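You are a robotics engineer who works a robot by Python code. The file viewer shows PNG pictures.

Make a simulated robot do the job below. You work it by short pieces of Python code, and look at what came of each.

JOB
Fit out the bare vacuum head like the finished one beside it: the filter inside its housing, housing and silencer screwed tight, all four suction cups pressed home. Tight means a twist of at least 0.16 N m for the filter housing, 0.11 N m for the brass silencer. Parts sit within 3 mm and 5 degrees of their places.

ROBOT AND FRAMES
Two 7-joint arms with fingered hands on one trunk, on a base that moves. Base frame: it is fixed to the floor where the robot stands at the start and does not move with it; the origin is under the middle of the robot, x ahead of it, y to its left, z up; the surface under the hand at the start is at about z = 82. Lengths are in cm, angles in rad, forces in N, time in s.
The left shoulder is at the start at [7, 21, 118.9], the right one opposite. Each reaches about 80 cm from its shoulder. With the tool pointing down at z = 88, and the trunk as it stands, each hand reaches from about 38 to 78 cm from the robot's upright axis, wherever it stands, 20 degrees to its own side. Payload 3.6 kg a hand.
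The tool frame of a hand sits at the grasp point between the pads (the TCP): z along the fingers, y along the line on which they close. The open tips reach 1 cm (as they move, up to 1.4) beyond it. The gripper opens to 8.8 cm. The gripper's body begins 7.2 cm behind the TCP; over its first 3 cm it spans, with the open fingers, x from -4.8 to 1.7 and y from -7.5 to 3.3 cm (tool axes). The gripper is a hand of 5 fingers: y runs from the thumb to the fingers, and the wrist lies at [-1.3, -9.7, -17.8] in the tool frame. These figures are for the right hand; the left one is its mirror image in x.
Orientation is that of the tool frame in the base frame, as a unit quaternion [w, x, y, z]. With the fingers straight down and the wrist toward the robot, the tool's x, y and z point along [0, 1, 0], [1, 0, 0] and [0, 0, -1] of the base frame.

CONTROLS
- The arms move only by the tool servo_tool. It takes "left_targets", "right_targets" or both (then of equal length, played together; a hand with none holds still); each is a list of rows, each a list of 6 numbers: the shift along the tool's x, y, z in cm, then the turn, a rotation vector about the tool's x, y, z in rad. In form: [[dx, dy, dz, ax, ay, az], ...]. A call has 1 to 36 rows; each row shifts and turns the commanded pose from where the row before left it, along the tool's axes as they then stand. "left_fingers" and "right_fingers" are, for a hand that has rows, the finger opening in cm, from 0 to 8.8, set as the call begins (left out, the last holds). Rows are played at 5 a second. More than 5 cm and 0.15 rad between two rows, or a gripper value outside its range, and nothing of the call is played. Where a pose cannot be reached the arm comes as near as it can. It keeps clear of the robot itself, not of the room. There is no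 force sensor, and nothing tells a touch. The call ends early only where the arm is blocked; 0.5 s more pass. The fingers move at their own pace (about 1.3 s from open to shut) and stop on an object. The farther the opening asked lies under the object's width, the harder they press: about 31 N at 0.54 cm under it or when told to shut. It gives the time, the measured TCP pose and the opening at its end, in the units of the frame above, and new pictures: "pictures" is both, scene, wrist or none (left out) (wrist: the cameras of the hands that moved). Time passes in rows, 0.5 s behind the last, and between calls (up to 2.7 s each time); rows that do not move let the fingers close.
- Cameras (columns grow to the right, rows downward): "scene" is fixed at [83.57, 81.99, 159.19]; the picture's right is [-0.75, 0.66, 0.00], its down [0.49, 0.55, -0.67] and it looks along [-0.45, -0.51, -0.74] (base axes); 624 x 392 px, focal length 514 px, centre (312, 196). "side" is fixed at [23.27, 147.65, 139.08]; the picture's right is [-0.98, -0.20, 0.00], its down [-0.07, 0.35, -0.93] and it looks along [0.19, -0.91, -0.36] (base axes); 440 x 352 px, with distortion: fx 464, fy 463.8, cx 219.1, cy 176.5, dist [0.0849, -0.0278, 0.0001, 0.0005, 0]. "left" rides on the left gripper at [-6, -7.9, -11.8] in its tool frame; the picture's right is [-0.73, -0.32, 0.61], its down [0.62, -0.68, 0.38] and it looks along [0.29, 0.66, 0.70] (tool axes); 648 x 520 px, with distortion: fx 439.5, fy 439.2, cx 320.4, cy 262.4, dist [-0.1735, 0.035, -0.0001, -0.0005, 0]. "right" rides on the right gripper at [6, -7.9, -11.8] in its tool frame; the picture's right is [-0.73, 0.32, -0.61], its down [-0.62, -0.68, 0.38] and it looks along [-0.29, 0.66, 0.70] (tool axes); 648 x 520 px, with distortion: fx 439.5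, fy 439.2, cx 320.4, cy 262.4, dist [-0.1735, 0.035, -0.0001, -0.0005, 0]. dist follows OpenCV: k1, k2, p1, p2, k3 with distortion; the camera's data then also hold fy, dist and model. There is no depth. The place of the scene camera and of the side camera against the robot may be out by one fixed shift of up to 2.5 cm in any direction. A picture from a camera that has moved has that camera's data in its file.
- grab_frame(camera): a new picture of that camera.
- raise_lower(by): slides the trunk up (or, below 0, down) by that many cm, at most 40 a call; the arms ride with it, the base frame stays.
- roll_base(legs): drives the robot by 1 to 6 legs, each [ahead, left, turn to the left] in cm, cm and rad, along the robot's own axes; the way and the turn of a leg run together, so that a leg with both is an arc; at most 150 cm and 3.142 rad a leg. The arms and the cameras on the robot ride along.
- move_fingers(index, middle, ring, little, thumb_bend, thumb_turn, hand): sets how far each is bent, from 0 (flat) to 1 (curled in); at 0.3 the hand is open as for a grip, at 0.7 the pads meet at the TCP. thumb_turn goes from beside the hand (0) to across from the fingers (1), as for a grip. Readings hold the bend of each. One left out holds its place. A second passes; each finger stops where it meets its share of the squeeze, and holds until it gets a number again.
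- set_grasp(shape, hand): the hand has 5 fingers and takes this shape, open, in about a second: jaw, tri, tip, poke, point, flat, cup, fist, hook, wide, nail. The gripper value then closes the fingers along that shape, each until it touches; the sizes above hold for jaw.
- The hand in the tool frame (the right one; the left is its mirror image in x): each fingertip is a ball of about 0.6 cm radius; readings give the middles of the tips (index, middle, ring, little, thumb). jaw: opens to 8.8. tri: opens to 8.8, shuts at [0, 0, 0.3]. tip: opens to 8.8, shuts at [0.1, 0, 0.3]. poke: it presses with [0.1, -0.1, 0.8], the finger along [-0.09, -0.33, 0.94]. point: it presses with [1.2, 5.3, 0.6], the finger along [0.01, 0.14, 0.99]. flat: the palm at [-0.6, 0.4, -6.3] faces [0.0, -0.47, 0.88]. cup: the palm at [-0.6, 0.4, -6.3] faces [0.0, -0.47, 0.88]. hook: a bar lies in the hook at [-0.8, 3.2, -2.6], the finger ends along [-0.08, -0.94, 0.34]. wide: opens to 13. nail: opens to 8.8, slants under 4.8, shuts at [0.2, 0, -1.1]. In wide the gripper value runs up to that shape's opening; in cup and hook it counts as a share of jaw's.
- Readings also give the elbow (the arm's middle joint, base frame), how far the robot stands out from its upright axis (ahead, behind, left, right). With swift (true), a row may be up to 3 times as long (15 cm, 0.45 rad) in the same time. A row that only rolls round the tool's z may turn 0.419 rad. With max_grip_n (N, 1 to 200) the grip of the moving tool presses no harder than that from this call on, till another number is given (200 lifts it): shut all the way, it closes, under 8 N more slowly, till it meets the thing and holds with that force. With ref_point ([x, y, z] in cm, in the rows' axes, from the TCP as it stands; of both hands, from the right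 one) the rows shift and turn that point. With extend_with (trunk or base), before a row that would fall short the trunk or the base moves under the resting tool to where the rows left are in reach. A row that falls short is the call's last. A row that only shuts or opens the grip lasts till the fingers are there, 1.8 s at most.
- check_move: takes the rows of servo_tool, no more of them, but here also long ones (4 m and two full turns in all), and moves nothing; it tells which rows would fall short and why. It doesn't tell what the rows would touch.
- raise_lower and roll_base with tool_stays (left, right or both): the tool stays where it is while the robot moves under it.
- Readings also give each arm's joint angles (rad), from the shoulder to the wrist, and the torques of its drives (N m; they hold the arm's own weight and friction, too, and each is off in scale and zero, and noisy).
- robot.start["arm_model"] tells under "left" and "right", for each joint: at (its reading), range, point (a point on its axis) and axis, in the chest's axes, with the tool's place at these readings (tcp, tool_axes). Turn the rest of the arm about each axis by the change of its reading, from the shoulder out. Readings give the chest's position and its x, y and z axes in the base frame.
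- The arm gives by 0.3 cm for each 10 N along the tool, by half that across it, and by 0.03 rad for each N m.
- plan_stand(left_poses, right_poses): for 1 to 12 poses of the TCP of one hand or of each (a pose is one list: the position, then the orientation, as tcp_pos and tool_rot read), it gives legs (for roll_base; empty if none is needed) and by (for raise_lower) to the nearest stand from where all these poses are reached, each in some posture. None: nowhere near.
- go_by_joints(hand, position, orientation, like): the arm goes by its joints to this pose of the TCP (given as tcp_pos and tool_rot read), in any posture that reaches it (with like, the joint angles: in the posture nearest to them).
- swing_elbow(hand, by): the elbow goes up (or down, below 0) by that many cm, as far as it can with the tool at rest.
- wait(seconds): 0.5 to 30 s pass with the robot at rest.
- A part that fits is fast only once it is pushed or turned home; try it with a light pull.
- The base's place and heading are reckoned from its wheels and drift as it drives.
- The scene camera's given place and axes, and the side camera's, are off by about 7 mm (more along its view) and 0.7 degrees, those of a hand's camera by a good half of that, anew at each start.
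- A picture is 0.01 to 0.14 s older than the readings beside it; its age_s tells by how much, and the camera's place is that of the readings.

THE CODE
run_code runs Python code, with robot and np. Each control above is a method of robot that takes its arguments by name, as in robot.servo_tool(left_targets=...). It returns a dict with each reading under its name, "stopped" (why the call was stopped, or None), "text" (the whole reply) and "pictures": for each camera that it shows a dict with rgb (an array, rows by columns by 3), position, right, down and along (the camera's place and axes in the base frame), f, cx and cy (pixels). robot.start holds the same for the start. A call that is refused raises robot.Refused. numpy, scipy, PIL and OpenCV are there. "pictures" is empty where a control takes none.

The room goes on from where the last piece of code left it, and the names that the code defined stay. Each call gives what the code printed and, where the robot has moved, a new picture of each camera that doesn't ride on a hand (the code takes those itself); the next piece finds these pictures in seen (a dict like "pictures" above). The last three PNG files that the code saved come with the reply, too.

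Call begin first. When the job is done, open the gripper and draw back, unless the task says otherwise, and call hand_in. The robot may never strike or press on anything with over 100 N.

Request:
begin()

```text
The code runs in /workdir/runs/start0.
time_s: 0.0
left_tcp_pos: [37.61, 42.64, 115.68]
left_tool_rot: [0.0, 0.707, 0.707, -0.001]
left_width: 8.78
left_shape: jaw
left_bend: [0.3, 0.3, 0.3, 0.3, 0.3, 0.97]
left_fingertips: [[-0.5, 4.85, 0.29], [0.9, 5.01, 0.32], [2.28, 4.96, -0.04], [3.57, 4.77, -1.54], [0.11, -4.95, 0.05]]
left_joint angles: [0.742, 2.122, -0.525, 2.133, 1.89, -0.967, 0.286]
left_joint torques: [2.48, 7.37, 5.54, -2.21, -0.1, 0.46, -0.03]
left_elbow: [-1.35, 47.76, 131.78]
right_tcp_pos: [56.57, 5.96, 111.89]
right_tool_rot: [-0.001, 0.707, 0.707, 0.0]
right_width: 8.76
right_shape: jaw
right_bend: [0.3, 0.3, 0.3, 0.3, 0.3, 0.97]
right_fingertips: [[0.55, 4.88, 0.21], [-0.91, 4.97, 0.34], [-2.36, 4.98, -0.03], [-3.57, 4.81, -1.58], [-0.02, -4.99, 0.12]]
right_joint angles: [1.902, 0.155, -1.655, 1.468, -1.871, 1.412, -1.792]
right_joint torques: [14.11, 2.26, 4.34, -1.19, -0.35, 0.0, 0.03]
right_elbow: [35.91, -22.84, 128.84]
trunk travel left (down, up): [-72.5, 21.5]
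robot x, y, heading: [-0.38, -0.07, 0.002]
stands out: [63.0, 26.7, 55.2, 28.8]
chest position: [0.25, 0.22, 118.85]
chest axes: [[1.0, 0.0, -0.0021], [0.0, 1.0, -0.0016], [0.0021, 0.0016, 1.0]]
at 0 s; pictures: scene, side
```

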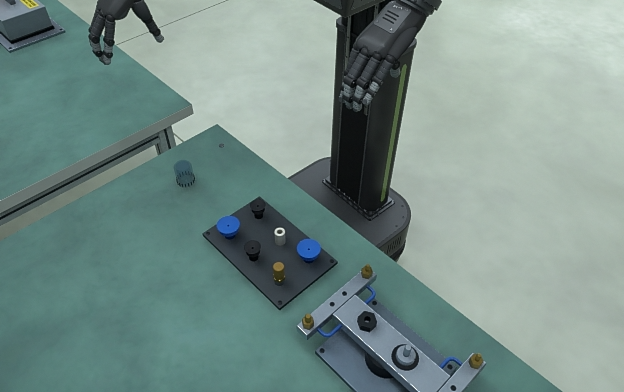

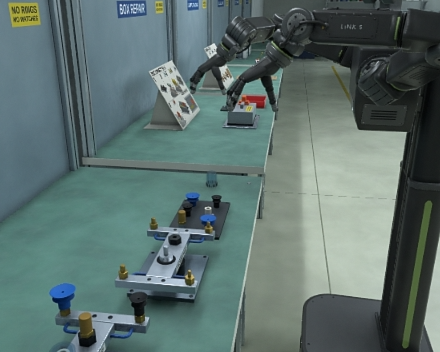

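```python
from PIL import Image
import cv2
print(robot.start.keys())
print(robot.start['arm_model'])
def save(p,name,scale=1,crop=None):
    im=Image.fromarray(np.asarray(p['rgb'] if isinstance(p,dict) else p).astype(np.uint8))
    if crop: im=im.crop(crop)
    if scale!=1: im=im.resize((int(im.width*scale),int(im.height*scale)),Image.BICUBIC)
    im.save(name)
r=robot.grab_frame(camera='left'); print(r.keys()); print(r['text'])
pl=r['pictures']['left']; print({k:v for k,v in pl.items() if k!='rgb'})
save(pl,'l.png')
pr=robot.grab_frame(camera='right')['pictures']['right']; save(pr,'r.png')
save(robot.start['pictures']['scene'],'s.png',2.5)
```

```text
dict_keys(['stopped', 'text', 'time_s', 'left_tcp_pos', 'left_tool_rot', 'left_width', 'left_shape', 'left_bend', 'left_fingertips', 'left_joint angles', 'left_joint torques', 'left_elbow', 'right_tcp_pos', 'right_tool_rot', 'right_width', 'right_shape', 'right_bend', 'right_fingertips', 'right_joint angles', 'right_joint torques', 'right_elbow', 'trunk travel left (down, up)', 'robot x, y, heading', 'stands out', 'chest position', 'chest axes', 'pictures', 'arm_model'])
{'left': {'at': [0.74124, 2.1218, -0.52447, 2.13227, 1.88949, -0.96674, 0.28536], 'range': [[-1.15192, 2.96706], [-0.40143, 2.56563], [-2.56563, 2.56563], [0.03491, 2.51327], [-2.86234, 2.86234], [-1.41372, 1.41372], [-3.00197, 3.00197]], 'point': [[6.75, 14.04, 0.05], [6.75, 20.83, 0.06], [3.49, 28.67, 3.62], [-1.42, 47.71, 12.72], [8.2, 48.06, 14.32], [27.46, 43.47, 14.8], [30.78, 43.48, 10.42]], 'axis': [[0.0, -1.0, -0.0016], [0.7362, -0.0011, 0.6767], [0.3543, -0.8514, -0.3868], [0.1304, 0.4546, -0.8811], [-0.9725, 0.2318, -0.0243], [-0.2243, -0.9592, -0.1724], [-0.6045, -0.0018, 0.7966]], 'slides': [False, False, False, False, False, False, False], 'tcp':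 [37.21, 42.25, -2.95], 'tool_axes': [[0.0, 1.0, 0.0023], [1.0, 0.0, 0.0034], [0.0034, 0.0023, -1.0]]}, 'right': {'at': [1.90171, 0.15586, -1.65422, 1.46835, -1.87082, 1.41145, -1.79158], 'range': [[-1.15192, 2.96706], [-0.40143, 2.56563], [-2.56563, 2.56563], [0.03491, 2.51327], [-2.86234, 2.86234], [-1.41372, 1.41372], [-3.00197, 3.00197]], 'point': [[6.75, -14.43, 0.01], [6.75, -21.22, -0.01], [15.34, -22.66, 2.96], [35.89, -23.14, 9.82], [41.04, -14.9, 10.82], [46.35, 4.17, 10.95], [49.68, 4.18, 6.57]], 'axis': [[0.0, -1.0, -0.0016], [0.327, 0.0016, -0.945], [0.9336, -0.1558, 0.3228], [-0.3136, 0.0808, 0.9461], [0.2681, 0.9634, 0.0066], [-0.7775, 0.2204, -0.589], [0.6042, 0.002, -0.7968]], 'slides': [False, False, False, False, False, False, False], 'tcp': [56.09, 5.48, -6.8], 'tool_axes': [[-0.0001, 1.0, 0.0024], [1.0, 0.0001, 0.003], [0.003, 0.0024, -1.0]]}}
dict_keys(['stopped', 'text', 'taken', 'pictures'])
taken
{'position': array([ 29.84,  36.61, 127.52]), 'right': array([-0.324 , -0.7265, -0.606 ]), 'down': array([-0.6817,  0.6234, -0.383 ]), 'along': array([ 0.6561,  0.289 , -0.6972]), 'f': 439.5, 'cx': 320.4, 'cy': 262.4, 'fy': 439.2, 'dist': array([-1.735e-01,  3.500e-02, -1.000e-04, -5.000e-04,  0.000e+00]), 'model': 'radial', 'age_s': 0.09}
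at 0 s; pictures: l.png, r.png, s.png
```

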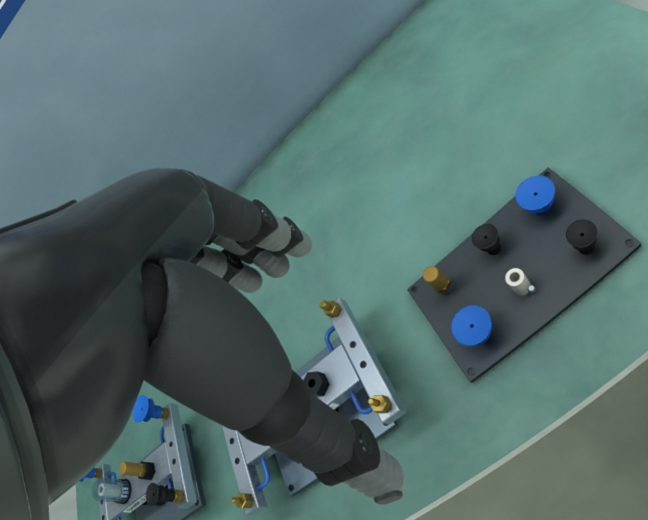

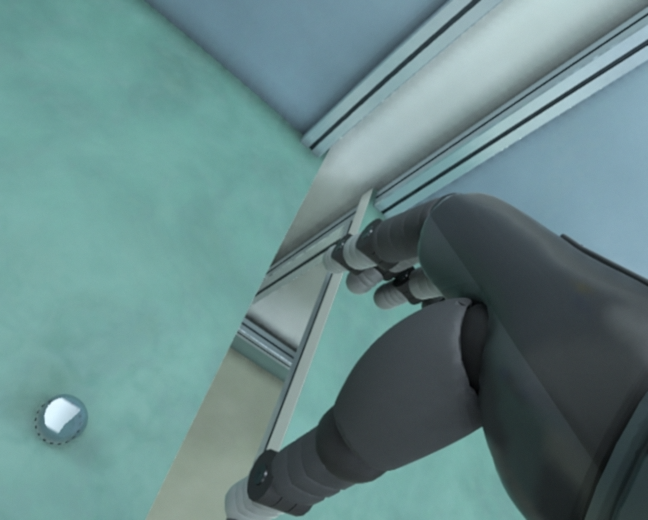

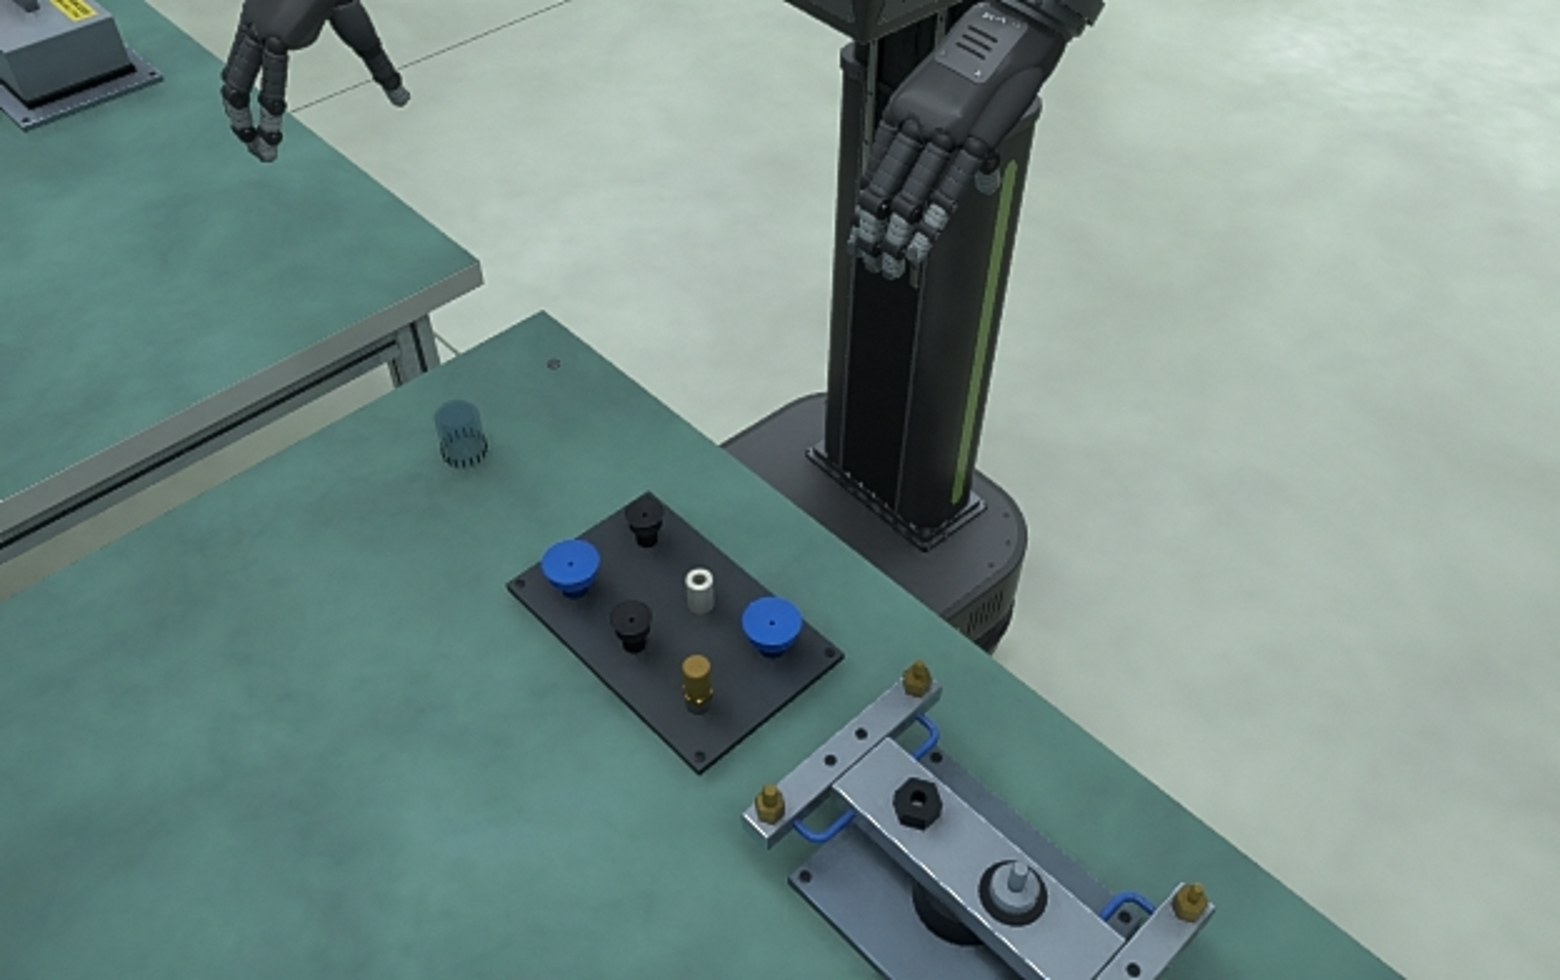

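```python
from scipy.spatial.transform import Rotation as Rot
def K_of(p): return np.array([[p['f'],0,p['cx']],[0,p.get('fy',p['f']),p['cy']],[0,0,1.]])
def Rc(p):
    M=np.array([p['right'],p['down'],p['along']],float)
    u,s,vt=np.linalg.svd(M); return u@vt
def ray(p,uv):
    d=np.array(p.get('dist',np.zeros(5)),float)
    x=cv2.undistortPointsIter(np.array([[uv]],float),K_of(p),d,None,None,(3,100,1e-10))[0,0]
    v=Rc(p).T@np.array([x[0],x[1],1.]); return np.array(p['position'],float),v/np.linalg.norm(v)
def onz(p,uv,z):
    o,v=ray(p,uv); return o+v*(z-o[2])/v[2]
def proj(p,X):
    X=np.atleast_2d(np.array(X,float)); d=np.array(p.get('dist',np.zeros(5)),float)
    Y=(X-np.array(p['position']))@Rc(p).T
    uv,_=cv2.projectPoints(Y,np.zeros(3),np.zeros(3),K_of(p),d); return uv[:,0,:].squeeze()
def tri(obs):
    A=np.zeros((3,3));b=np.zeros(3)
    for p,uv in obs:
        o,v=ray(p,uv);M=np.eye(3)-np.outer(v,v);A+=M;b+=M@o
    X=np.linalg.solve(A,b)
    return X,[np.round(proj(p,X)-uv,1) for p,uv in obs]
np.set_printoptions(precision=3,suppress=True,linewidth=160)
S0=robot.start['pictures']['scene']; D0=robot.start['pictures']['side']
print({k:v for k,v in S0.items() if k!='rgb'}); print({k:v for k,v in D0.items() if k!='rgb'})
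save(D0,'d.png',6,(20,160,260,352))
save(pl,'l.png',6,(60,380,260,520))
for n,a,b in [('blueA',(228,225.5),(535,193)),('blueB',(309,249),(471,325)),('blackA',(257.7,205.7),(581,232)),('blackB',(252.6,247),(484,235)),('filter',(280,231),(514,277)),('sil',(278.7,266),(431,273)),('corner',(279.5,303),(413,289))]:
    print(n,tri([(S0,a),(pl,b)]))
print(tri([(S0,(183,165.5)),(pr,(63,416))]))
```

```text
{'position': array([ 83.57,  81.99, 159.19]), 'right': array([-0.75 ,  0.662,  0.   ]), 'down': array([ 0.488,  0.553, -0.675]), 'along': array([-0.447, -0.506, -0.738]), 'f': 514.0, 'cx': 312.0, 'cy': 196.0, 'age_s': 0.064}
{'position': array([ 23.27, 147.65, 139.08]), 'right': array([-0.98, -0.2 ,  0.  ]), 'down': array([-0.072,  0.355, -0.932]), 'along': array([ 0.187, -0.913, -0.362]), 'f': 464.0, 'cx': 219.1, 'cy': 176.5, 'fy': 463.8, 'dist': array([ 0.085, -0.028,  0.   ,  0.001,  0.   ]), 'model': 'radial', 'age_s': 0.091}
blueA (array([55.96 , 28.266, 86.995]), [array([1.7, 1. ]), array([ 0.9, -3.4])])
blueB (array([48.485, 41.705, 87.057]), [array([0.9, 0.3]), array([ 0.5, -1.7])])
blackA (array([49.16 , 28.042, 87.204]), [array([1.1, 0.6]), array([ 0.7, -2.5])])
blackB (array([55.651, 35.132, 87.278]), [array([1.3, 0.6]), array([ 0.6, -2.4])])
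filter (array([49.803, 35.51 , 87.233]), [array([1.5, 0.6]), array([ 0.8, -2.8])])
sil (array([55.236, 41.856, 88.491]), [array([1.2, 0.4]), array([ 0.5, -1.9])])
corner (array([57.973, 45.236, 84.026]), [array([1.6, 0.5]), array([ 0.7, -2.3])])
(array([54.115,  9.857, 87.733]), [array([ 0.2, -0. ]), array([ 0.5, -0.2])])
at 0 s; pictures: d.png, l.png
```

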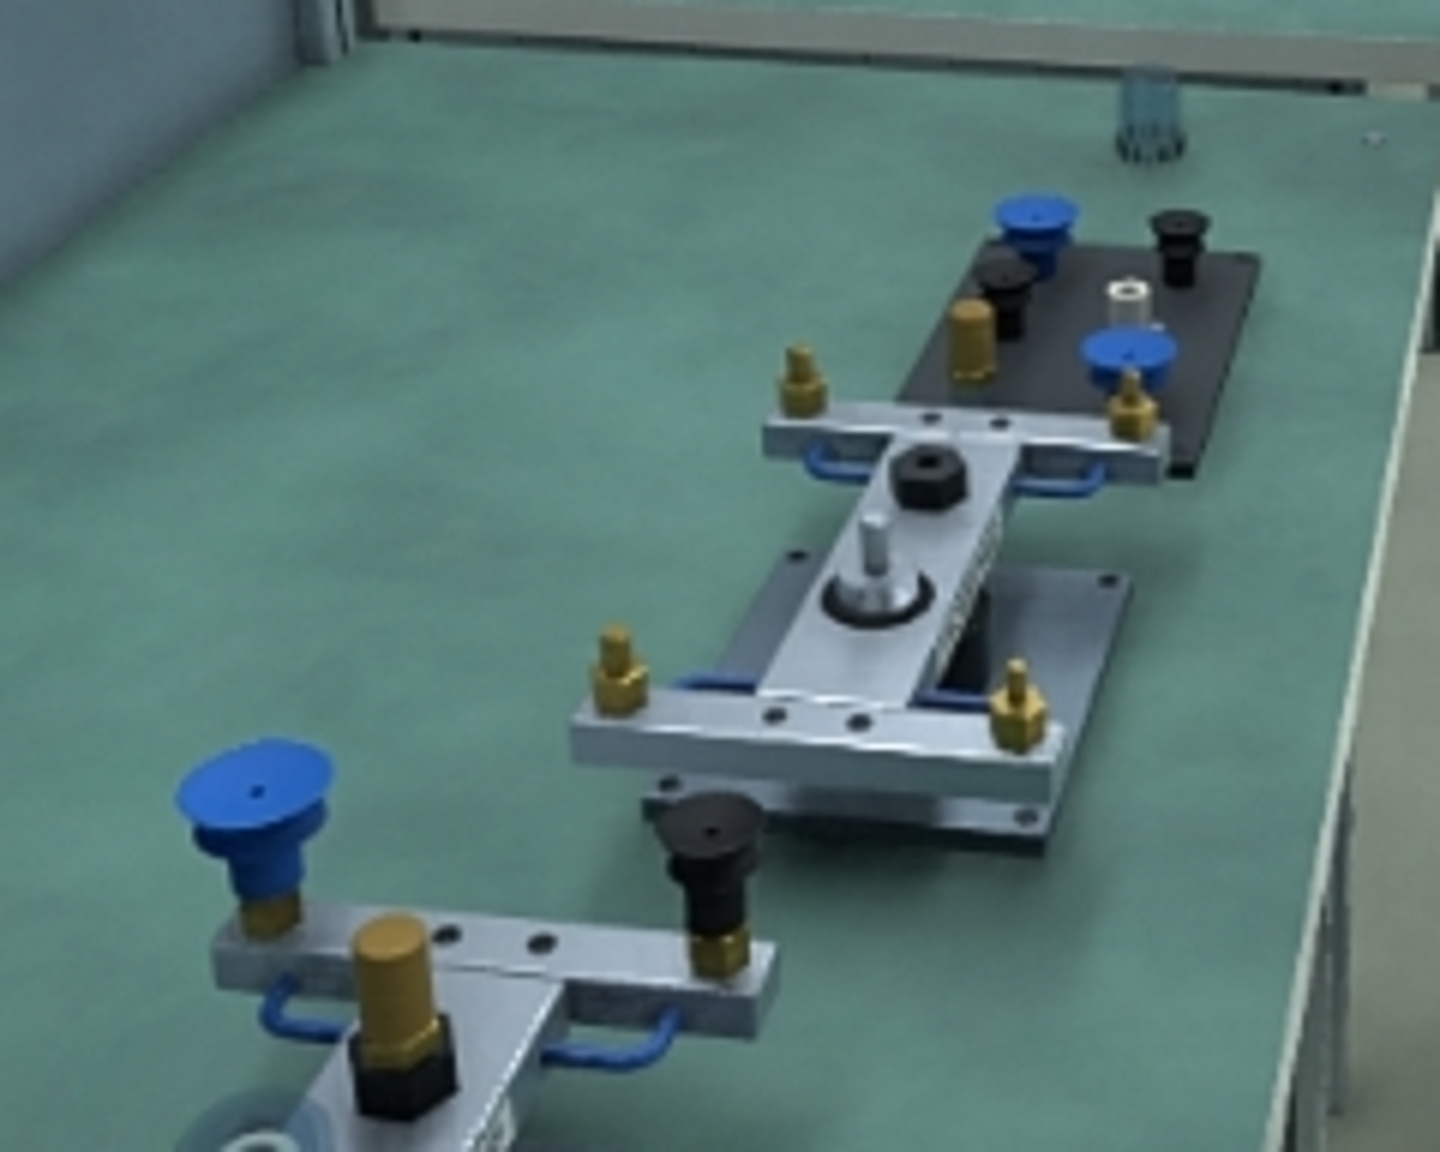

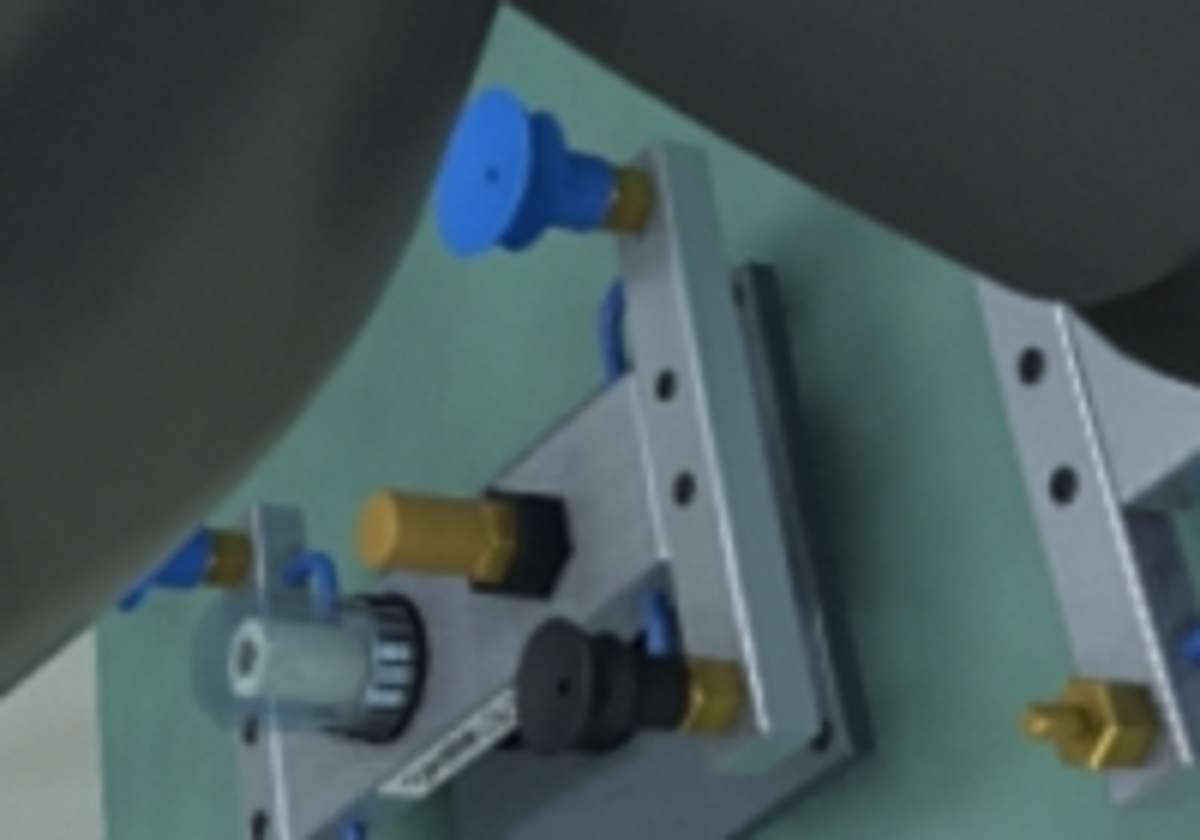

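```python
for n,obs in [('nipFarR',[(S0,(307.7,316)),(pl,(322,304.5)),(D0,(153.2,218))]),('nipNearR',[(S0,(367.3,266)),(pl,(370.5,400.5)),(D0,(208.5,222))]),('nipNearL',[(S0,(477,355)),(pl,(232,500)),(D0,(189.5,270.5))]),('port',[(S0,(367.2,319.5)),(D0,(174.6,237))]),('pin',[(S0,(407,346.5)),(D0,(165.8,246))]),('finBlue',[(pl,(142,409)),(D0,(62.8,292))]),('finBlack',[(pl,(154,494.5)),(D0,(138.5,298.5))])]:
    print(n,tri(obs))
for uv in [(217,124),(560,391),(0,238)]: print(onz(S0,uv,83))
print(onz(pl,(646,352),82),onz(pl,(410,516),82),onz(pl,(428,2),82))
def short(r,h='left'):
    print('t',r['time_s'],'stop',r['stopped'],'pos',r[h+'_tcp_pos'],'rot',r[h+'_tool_rot'],'w',r[h+'_width'])
Z=[0,0,0,0,0,0]
for sh in ['tri','tip']:
    r=robot.set_grasp(shape=sh,hand='left'); print(sh,r['left_bend'],r['left_fingertips'])
    for w in [5,3,1.4]:
        r=robot.servo_tool(left_targets=[Z],left_fingers=w); print(w,r['left_width'],r['left_bend'],r['left_fingertips'])
    save(robot.grab_frame(camera='left')['pictures']['left'],sh+'.png')
print(r['text'])
save(pl,'l.png',5,(400,160,648,390))
```

```text
nipFarR (array([58.709, 53.413, 90.671]), [array([2.4, 3.5]), array([5.2, 1.4]), array([-1., -3.])])
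nipNearR (array([45.655, 52.891, 90.628]), [array([2. , 2.8]), array([6.8, 4.1]), array([-2.1, -2.9])])
nipNearL (array([44.71 , 73.564, 90.549]), [array([2.5, 2.3]), array([5.6, 3.8]), array([-2.6, -3.2])])
port (array([51.572, 58.412, 88.397]), [array([-0.3,  1.6]), array([ 0.9, -0.7])])
pin (array([51.211, 65.812, 90.26 ]), [array([-0.2,  1.7]), array([ 0.9, -0.7])])
finBlue (array([63.374, 86.702, 92.055]), [array([2.5, 3.1]), array([-2.6, -2.3])])
finBlack (array([50.173, 86.182, 92.099]), [array([2.8, 4.5]), array([-3.5, -2.2])])
[38.999 -1.568 83.   ]
[35.816 83.777 83.   ]
[88.219 -0.851 83.   ]
[37.933 30.484 82.   ] [36.761 58.629 82.   ] [104.736  14.051  82.   ]
tri [0.31, 0.3, 0.92, 0.93, 0.3, 0.97] [[-0.69, 4.84, 0.2], [0.74, 5.04, 0.33], [2.08, -0.56, -4.33], [3.07, -0.67, -4.68], [0.11, -4.95, 0.05]]
5 4.86 [0.48, 0.47, 0.95, 0.96, 0.49, 1.0] [[-0.71, 2.97, 0.4], [0.74, 3.11, 0.31], [2.11, -0.62, -4.64], [2.95, -0.65, -5.18], [0.03, -3.22, 0.14]]
3 2.83 [0.57, 0.56, 0.95, 0.96, 0.57, 1.0] [[-0.71, 2.13, 0.31], [0.64, 2.16, 0.36], [2.11, -0.62, -4.64], [3.07, -0.7, -5.14], [0.03, -2.03, 0.27]]
1.4 1.34 [0.63, 0.64, 0.95, 0.97, 0.64, 1.0] [[-0.7, 1.28, 0.24], [0.72, 1.25, 0.27], [2.11, -0.62, -4.64], [2.94, -0.66, -5.19], [0.0, -1.34, 0.32]]
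tip [0.32, 0.9, 0.95, 0.97, 0.33, 0.97] [[-0.06, 4.57, 0.27], [0.73, -0.39, -3.52], [2.11, -0.62, -4.64], [2.94, -0.66, -5.19], [-0.02, -4.87, 0.17]]
5 4.72 [0.48, 0.93, 0.95, 0.96, 0.49, 1.0] [[0.07, 2.94, 0.3], [0.8, -0.27, -3.93], [2.11, -0.62, -4.64], [2.94, -0.66, -5.19], [-0.09, -3.21, 0.17]]
3 2.92 [0.56, 0.93, 0.95, 0.96, 0.57, 1.0] [[-0.03, 2.08, 0.38], [0.76, -0.28, -3.81], [2.11, -0.62, -4.64], [3.09, -0.66, -5.2], [-0.02, -2.2, 0.23]]
1.4 1.48 [0.65, 0.93, 0.95, 0.96, 0.64, 1.0] [[-0.05, 1.17, 0.23], [0.71, -0.29, -4.01], [2.11, -0.62, -4.64], [2.95, -0.84, -5.22], [0.02, -1.33, 0.26]]
time_s: 11.7
left_tcp_pos: [37.61, 42.52, 115.62]
left_tool_rot: [0.0, 0.707, 0.707, -0.001]
left_width: 1.48
left_shape: tip
left_bend: [0.65, 0.93, 0.95, 0.96, 0.64, 1.0]
left_fingertips: [[-0.05, 1.17, 0.23], [0.71, -0.29, -4.01], [2.11, -0.62, -4.64], [2.95, -0.84, -5.22], [0.02, -1.33, 0.26]]
left_joint angles: [0.744, 2.124, -0.524, 2.135, 1.894, -0.97, 0.286]
left_joint torques: [2.3, 7.27, 5.55, -2.26, -0.12, 0.43, -0.02]
left_elbow: [-1.18, 47.82, 131.7]
right_tcp_pos: [56.56, 5.92, 111.92]
right_tool_rot: [0.0, 0.707, 0.707, -0.001]
right_width: 8.76
right_shape: jaw
right_bend: [0.3, 0.3, 0.3, 0.3, 0.3, 0.97]
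right_fingertips: [[0.55, 4.88, 0.21], [-0.91, 4.97, 0.34], [-2.36, 4.98, -0.03], [-3.57, 4.81, -1.58], [-0.02, -4.99, 0.12]]
right_joint angles: [1.902, 0.155, -1.655, 1.468, -1.869, 1.412, -1.792]
right_joint torques: [13.95, 2.45, 4.8, -1.38, -0.32, -0.04, 0.02]
right_elbow: [35.91, -22.84, 128.84]
left joints allow a turn about the tool's z of: [1.396, -1.571]
trunk travel left (down, up): [-72.5, 21.5]
robot x, y, heading: [-0.38, -0.07, 0.002]
stands out: [63.0, 26.7, 55.2, 28.8]
chest position: [0.25, 0.22, 118.85]
chest axes: [[1.0, 0.0, -0.0021], [0.0, 1.0, -0.0016], [0.0021, 0.0016, 1.0]]
at 12 s; pictures: scene, side, tri.png, tip.png, l.png
```

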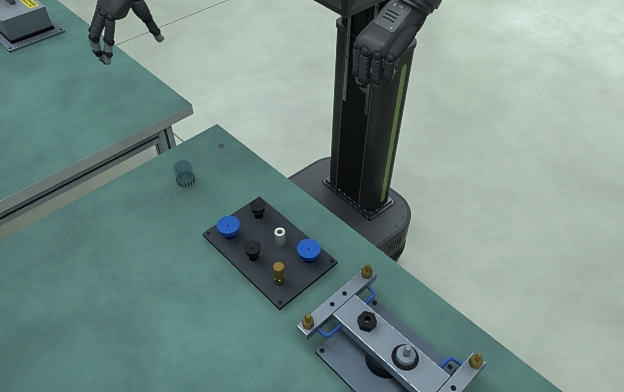

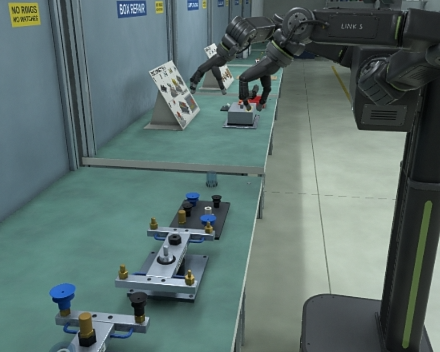

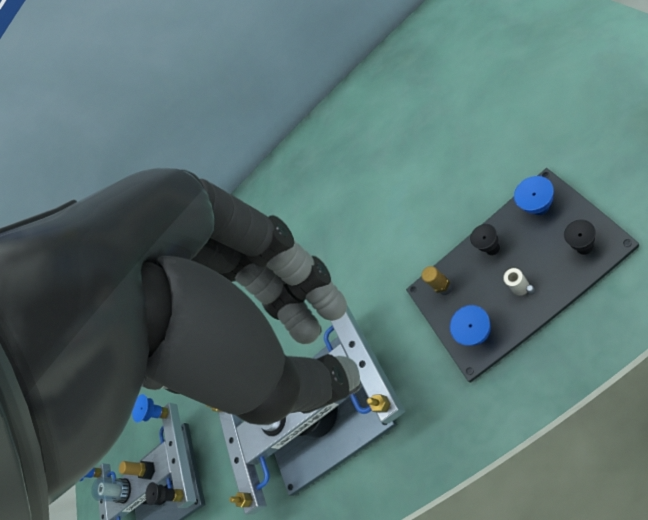

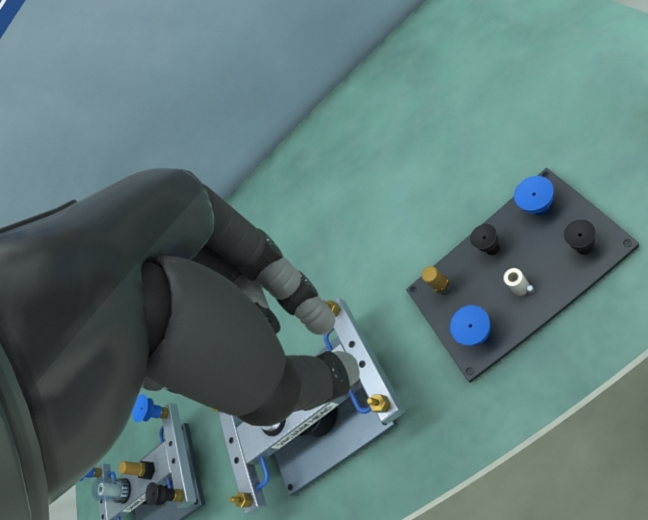

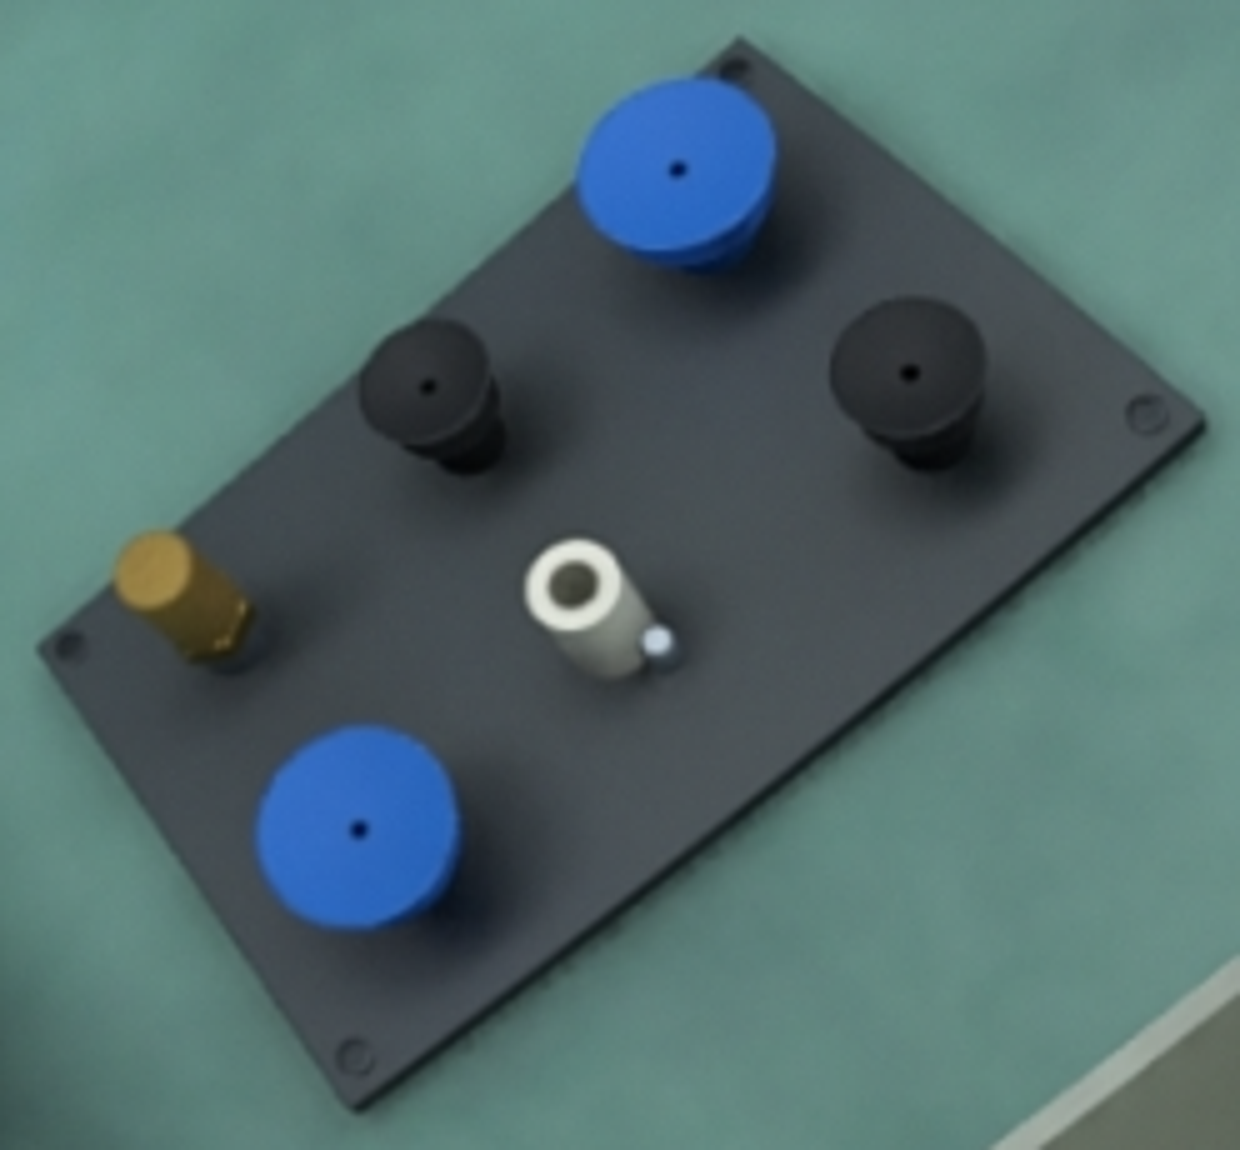

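```python
from scipy.optimize import least_squares
AM=robot.start['arm_model']
def fk(h,q,full=False):
    m=AM[h]; R=np.eye(3); t=np.zeros(3); pts=[];axs=[]
    for i in range(7):
        a=np.array(m['axis'][i]);a=a/np.linalg.norm(a);p=np.array(m['point'][i])
        pts.append(R@p+t);axs.append(R@a)
        Ri=Rot.from_rotvec(a*(q[i]-m['at'][i])).as_matrix(); ti=p-Ri@p
        t=R@ti+t; R=R@Ri
    P=R@np.array(m['tcp'])+t; RR=R@np.array(m['tool_axes']).T
    return (P,RR,np.array(pts),np.array(axs)) if full else (P,RR)
RD=np.array([[0,1,0],[1,0,0],[0,0,-1.]]).T
def Ry(yaw): return Rot.from_euler('z',yaw).as_matrix()@RD   # tool down, yawed about world up
def ik(h,P,R,q0,it=60,mar=0.03):
    rg=np.array(AM[h]['range']);q=np.array(q0,float)
    for k in range(it):
        p,r,pts,axs=fk(h,q,True)
        e=np.r_[(P-p)/30,Rot.from_matrix(R@r.T).as_rotvec()]
        if np.linalg.norm(e)<1e-3: return q,True
        J=np.vstack([np.cross(axs,p-pts).T/30,axs.T])
        act=np.ones(7,bool)
        for _ in range(3):
            Ja=J*act; dq=Ja.T@np.linalg.solve(Ja@Ja.T+1e-4*np.eye(6),e)
            bad=((q<=rg[:,0]+mar+1e-6)&(dq<0))|((q>=rg[:,1]-mar-1e-6)&(dq>0))
            if not (bad&act).any():break
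            act&=~bad
        dq*=min(1,0.3/max(1e-9,np.abs(dq).max())); q=np.clip(q+dq,rg[:,0]+mar,rg[:,1]-mar)
    return q,False
def yawrange(h,P,q0=None):
    q0=AM[h]['at'] if q0 is None else q0
    q,ok=ik(h,np.array(P,float),Ry(0),q0,200)
    if not ok: return None
    out=[]
    for s in (-1,1):
        qq=q.copy();y=0
        while abs(y)<4:
            q2,ok=ik(h,np.array(P,float),Ry(y+s*0.15),qq,25)
            if not ok:break
            qq=q2;y+=s*0.15
        out.append(round(y,2))
    return out
import time;t0=time.time()
for dz in (-25,-35,-45):
  for x in (45,52):
    print(dz,x,[ (y,yawrange('left',(x,y,dz))) for y in (-20,-5,10,20,30,40)])
print(time.time()-t0)
```

```text
-25 45 [(-20, None), (-5, None), (10, None), (20, [-2.25, 0.75]), (30, [-2.4, 1.05]), (40, [-1.8, 1.05])]
-25 52 [(-20, None), (-5, None), (10, None), (20, [-1.65, 0.45]), (30, [-1.95, 1.5]), (40, [-1.65, 1.5])]
-35 45 [(-20, None), (-5, None), (10, None), (20, [-3.75, 1.5]), (30, [-2.85, 1.8]), (40, [-2.1, 1.95])]
-35 52 [(-20, None), (-5, None), (10, None), (20, [-2.4, 1.95]), (30, [-2.1, 1.95]), (40, [-1.65, 2.1])]
-45 45 [(-20, None), (-5, None), (10, [-3.75, 0.75]), (20, [-3.6, 1.05]), (30, [-3.3, 1.95]), (40, [-2.1, 2.7])]
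-45 52 [(-20, None), (-5, None), (10, [-2.25, 0.9]), (20, [-2.25, 1.2]), (30, [-1.95, 1.65]), (40, [-1.35, 2.25])]
6.631255388259888
at 12 s; pictures: none, as the robot has not moved
```

```python
ST={'r':r}
def q2R(q): return Rot.from_quat([q[1],q[2],q[3],q[0]]).as_matrix()
def R2q(R):
    x=Rot.from_matrix(R).as_quat(); return [float(x[3]),float(x[0]),float(x[1]),float(x[2])]
def pose(h='left',r=None):
    r=r or ST['r']; return np.array(r[h+'_tcp_pos'],float),q2R(r[h+'_tool_rot'])
def yawof(R):
    return float(np.arctan2(R[1,1],R[0,1]))
def rows_between(P0,R0,P1,R1,step=3.0,astep=0.12,nmin=1):
    rv=Rot.from_matrix(R0.T@R1).as_rotvec()
    n=max(nmin,int(np.ceil(max(np.linalg.norm(P1-P0)/step,np.linalg.norm(rv)/astep))))
    rows=[];R=R0.copy();d=(P1-P0)/n;dR=Rot.from_rotvec(rv/n).as_matrix()
    for i in range(n):
        rows.append([float(x) for x in np.r_[R.T@d,rv/n]]);R=R@dR
    return rows
def servo(h,rows,w=None,**kw):
    for i in range(0,len(rows),36):
        a={h+'_targets':rows[i:i+36]}
        if w is not None: a[h+'_fingers']=w
        r=robot.servo_tool(**a,**kw);ST['r']=r
        if r['stopped']: print('STOPPED',r['stopped']);break
    return r
def show(h='left'):
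    r=ST['r'];P,R=pose(h)
    print(h,'t',r['time_s'],'P',P,'yaw %.3f'%yawof(R),'zaxis',R[:,2],'w',r[h+'_width'],'stop',r['stopped'])
def goto(h,P,R=None,w=None,step=3.0,astep=0.12,fix=0,quiet=False,**kw):
    P0,R0=pose(h);P=np.array(P,float)
    if R is None:R=R0
    elif np.isscalar(R):R=Ry(R)
    r=servo(h,rows_between(P0,R0,P,R,step,astep),w,**kw)
    for i in range(fix):
        P0,R0=pose(h)
        if r['stopped'] or (np.linalg.norm(P-P0)<0.05 and Rot.from_matrix(R0.T@R).magnitude()<0.005):break
        r=servo(h,rows_between(P0,R0,P,R))
    if not quiet: show(h)
    return r
def chk(h,P,R):
    P0,R0=pose(h)
    if np.isscalar(R):R=Ry(R)
    rows=rows_between(P0,R0,np.array(P,float),R,5,0.15)
    return robot.check_move(**{h+'_targets':rows})['text']
def cam(c):
    p=robot.grab_frame(camera=c)['pictures'][c]
    if c in('left','right'): p['tcp']=pose(c); p['q']=ST['r'][c+'_joint angles']; p['tips']=ST['r'][c+'_fingertips']
    p['cam']=c
    return p
print(chk('right',(42,-25,114),0))
goto('right',(42,-25,114),0)
ST['r']=robot.raise_lower(by=8)
ST['r']=robot.roll_base(legs=[[0,33,0]]); print(ST['r']['text'])
```

```text
every row is in reach
right fingertips at the last pose, as now bent (base frame): [[46.8, -24.7, 113.7], [46.9, -26.1, 113.6], [46.9, -27.5, 113.9], [46.7, -28.8, 115.5], [36.9, -25.2, 113.8]]
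right t 14.9 P [ 42.01 -25.01 113.86] yaw 0.000 zaxis [ 0.     0.003 -1.   ] w 8.75 stop None
time_s: 19.3
left_tcp_pos: [37.44, 75.38, 123.79]
left_tool_rot: [0.0, 0.706, 0.709, -0.001]
left_width: 1.58
left_shape: tip
left_bend: [0.64, 0.93, 0.95, 0.96, 0.63, 1.0]
left_fingertips: [[-0.05, 1.17, 0.23], [0.71, -0.29, -4.01], [2.11, -0.62, -4.64], [2.95, -0.84, -5.22], [0.02, -1.33, 0.26]]
left_joint angles: [0.74, 2.122, -0.522, 2.131, 1.894, -0.969, 0.284]
left_joint torques: [2.54, 7.4, 5.62, -2.17, -0.05, 0.44, -0.03]
left_elbow: [-1.34, 80.64, 139.63]
right_tcp_pos: [42.34, 7.94, 121.97]
right_tool_rot: [-0.001, 0.705, 0.709, 0.001]
right_width: 8.75
right_shape: jaw
right_bend: [0.3, 0.3, 0.3, 0.3, 0.3, 0.97]
right_fingertips: [[0.55, 4.88, 0.21], [-0.91, 4.97, 0.34], [-2.36, 4.98, -0.03], [-3.57, 4.81, -1.58], [-0.02, -4.99, 0.12]]
right_joint angles: [2.505, 1.276, -2.079, 2.339, -1.674, 1.344, -2.087]
right_joint torques: [7.06, -6.87, 3.84, -1.97, -0.29, -0.13, 0.05]
right_elbow: [14.8, -16.94, 135.33]
trunk travel left (down, up): [-80.5, 13.5]
robot x, y, heading: [0.22, 32.56, 0.002]
stands out: [48.4, 26.7, 55.2, 56.4]
chest position: [0.32, 32.89, 126.93]
chest axes: [[1.0, 0.0049, -0.0012], [-0.0049, 1.0, -0.0012], [0.0012, 0.0012, 1.0]]
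at 19 s; pictures: scene, side
```

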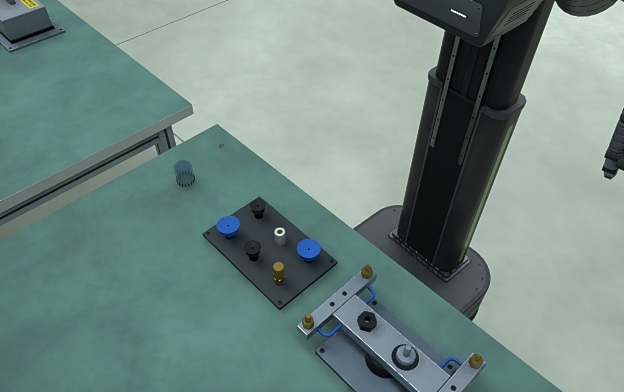

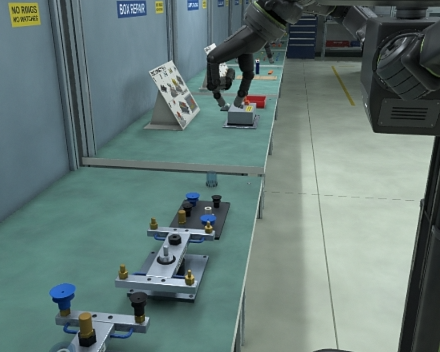

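```python
ST['r']=robot.set_grasp(shape='tri',hand='left')
V=[]
def view(h='left'):
    p=cam(h);V.append(p);return p
print(chk('left',(48,90,110),0.5))
goto('left',(48,90,112),0.5,w=8.8)
save(view(),'a.png',2)
goto('left',(52,80,106),0.0)
save(view(),'b.png',2)
goto('left',(50,68,104),0.0)
save(view(),'c.png',2)
```

```text
every row is in reach
left fingertips at the last pose, as now bent (base frame): [[52.6, 91.8, 109.8], [51.9, 93.0, 109.6], [46.5, 91.6, 114.6], [46.0, 92.4, 115.2], [43.6, 87.7, 109.9]]
left t 22.6 P [ 48.    90.22 111.95] yaw 0.500 zaxis [ 0.  0. -1.] w 8.79 stop None
left t 25.0 P [ 51.89  80.01 105.85] yaw 0.003 zaxis [ 0.004 -0.004 -1.   ] w 8.79 stop None
left t 26.4 P [ 49.96  67.68 104.23] yaw -0.003 zaxis [-0.006  0.006 -1.   ] w 8.79 stop None
at 26 s; pictures: scene, side, a.png, b.png, c.png
```

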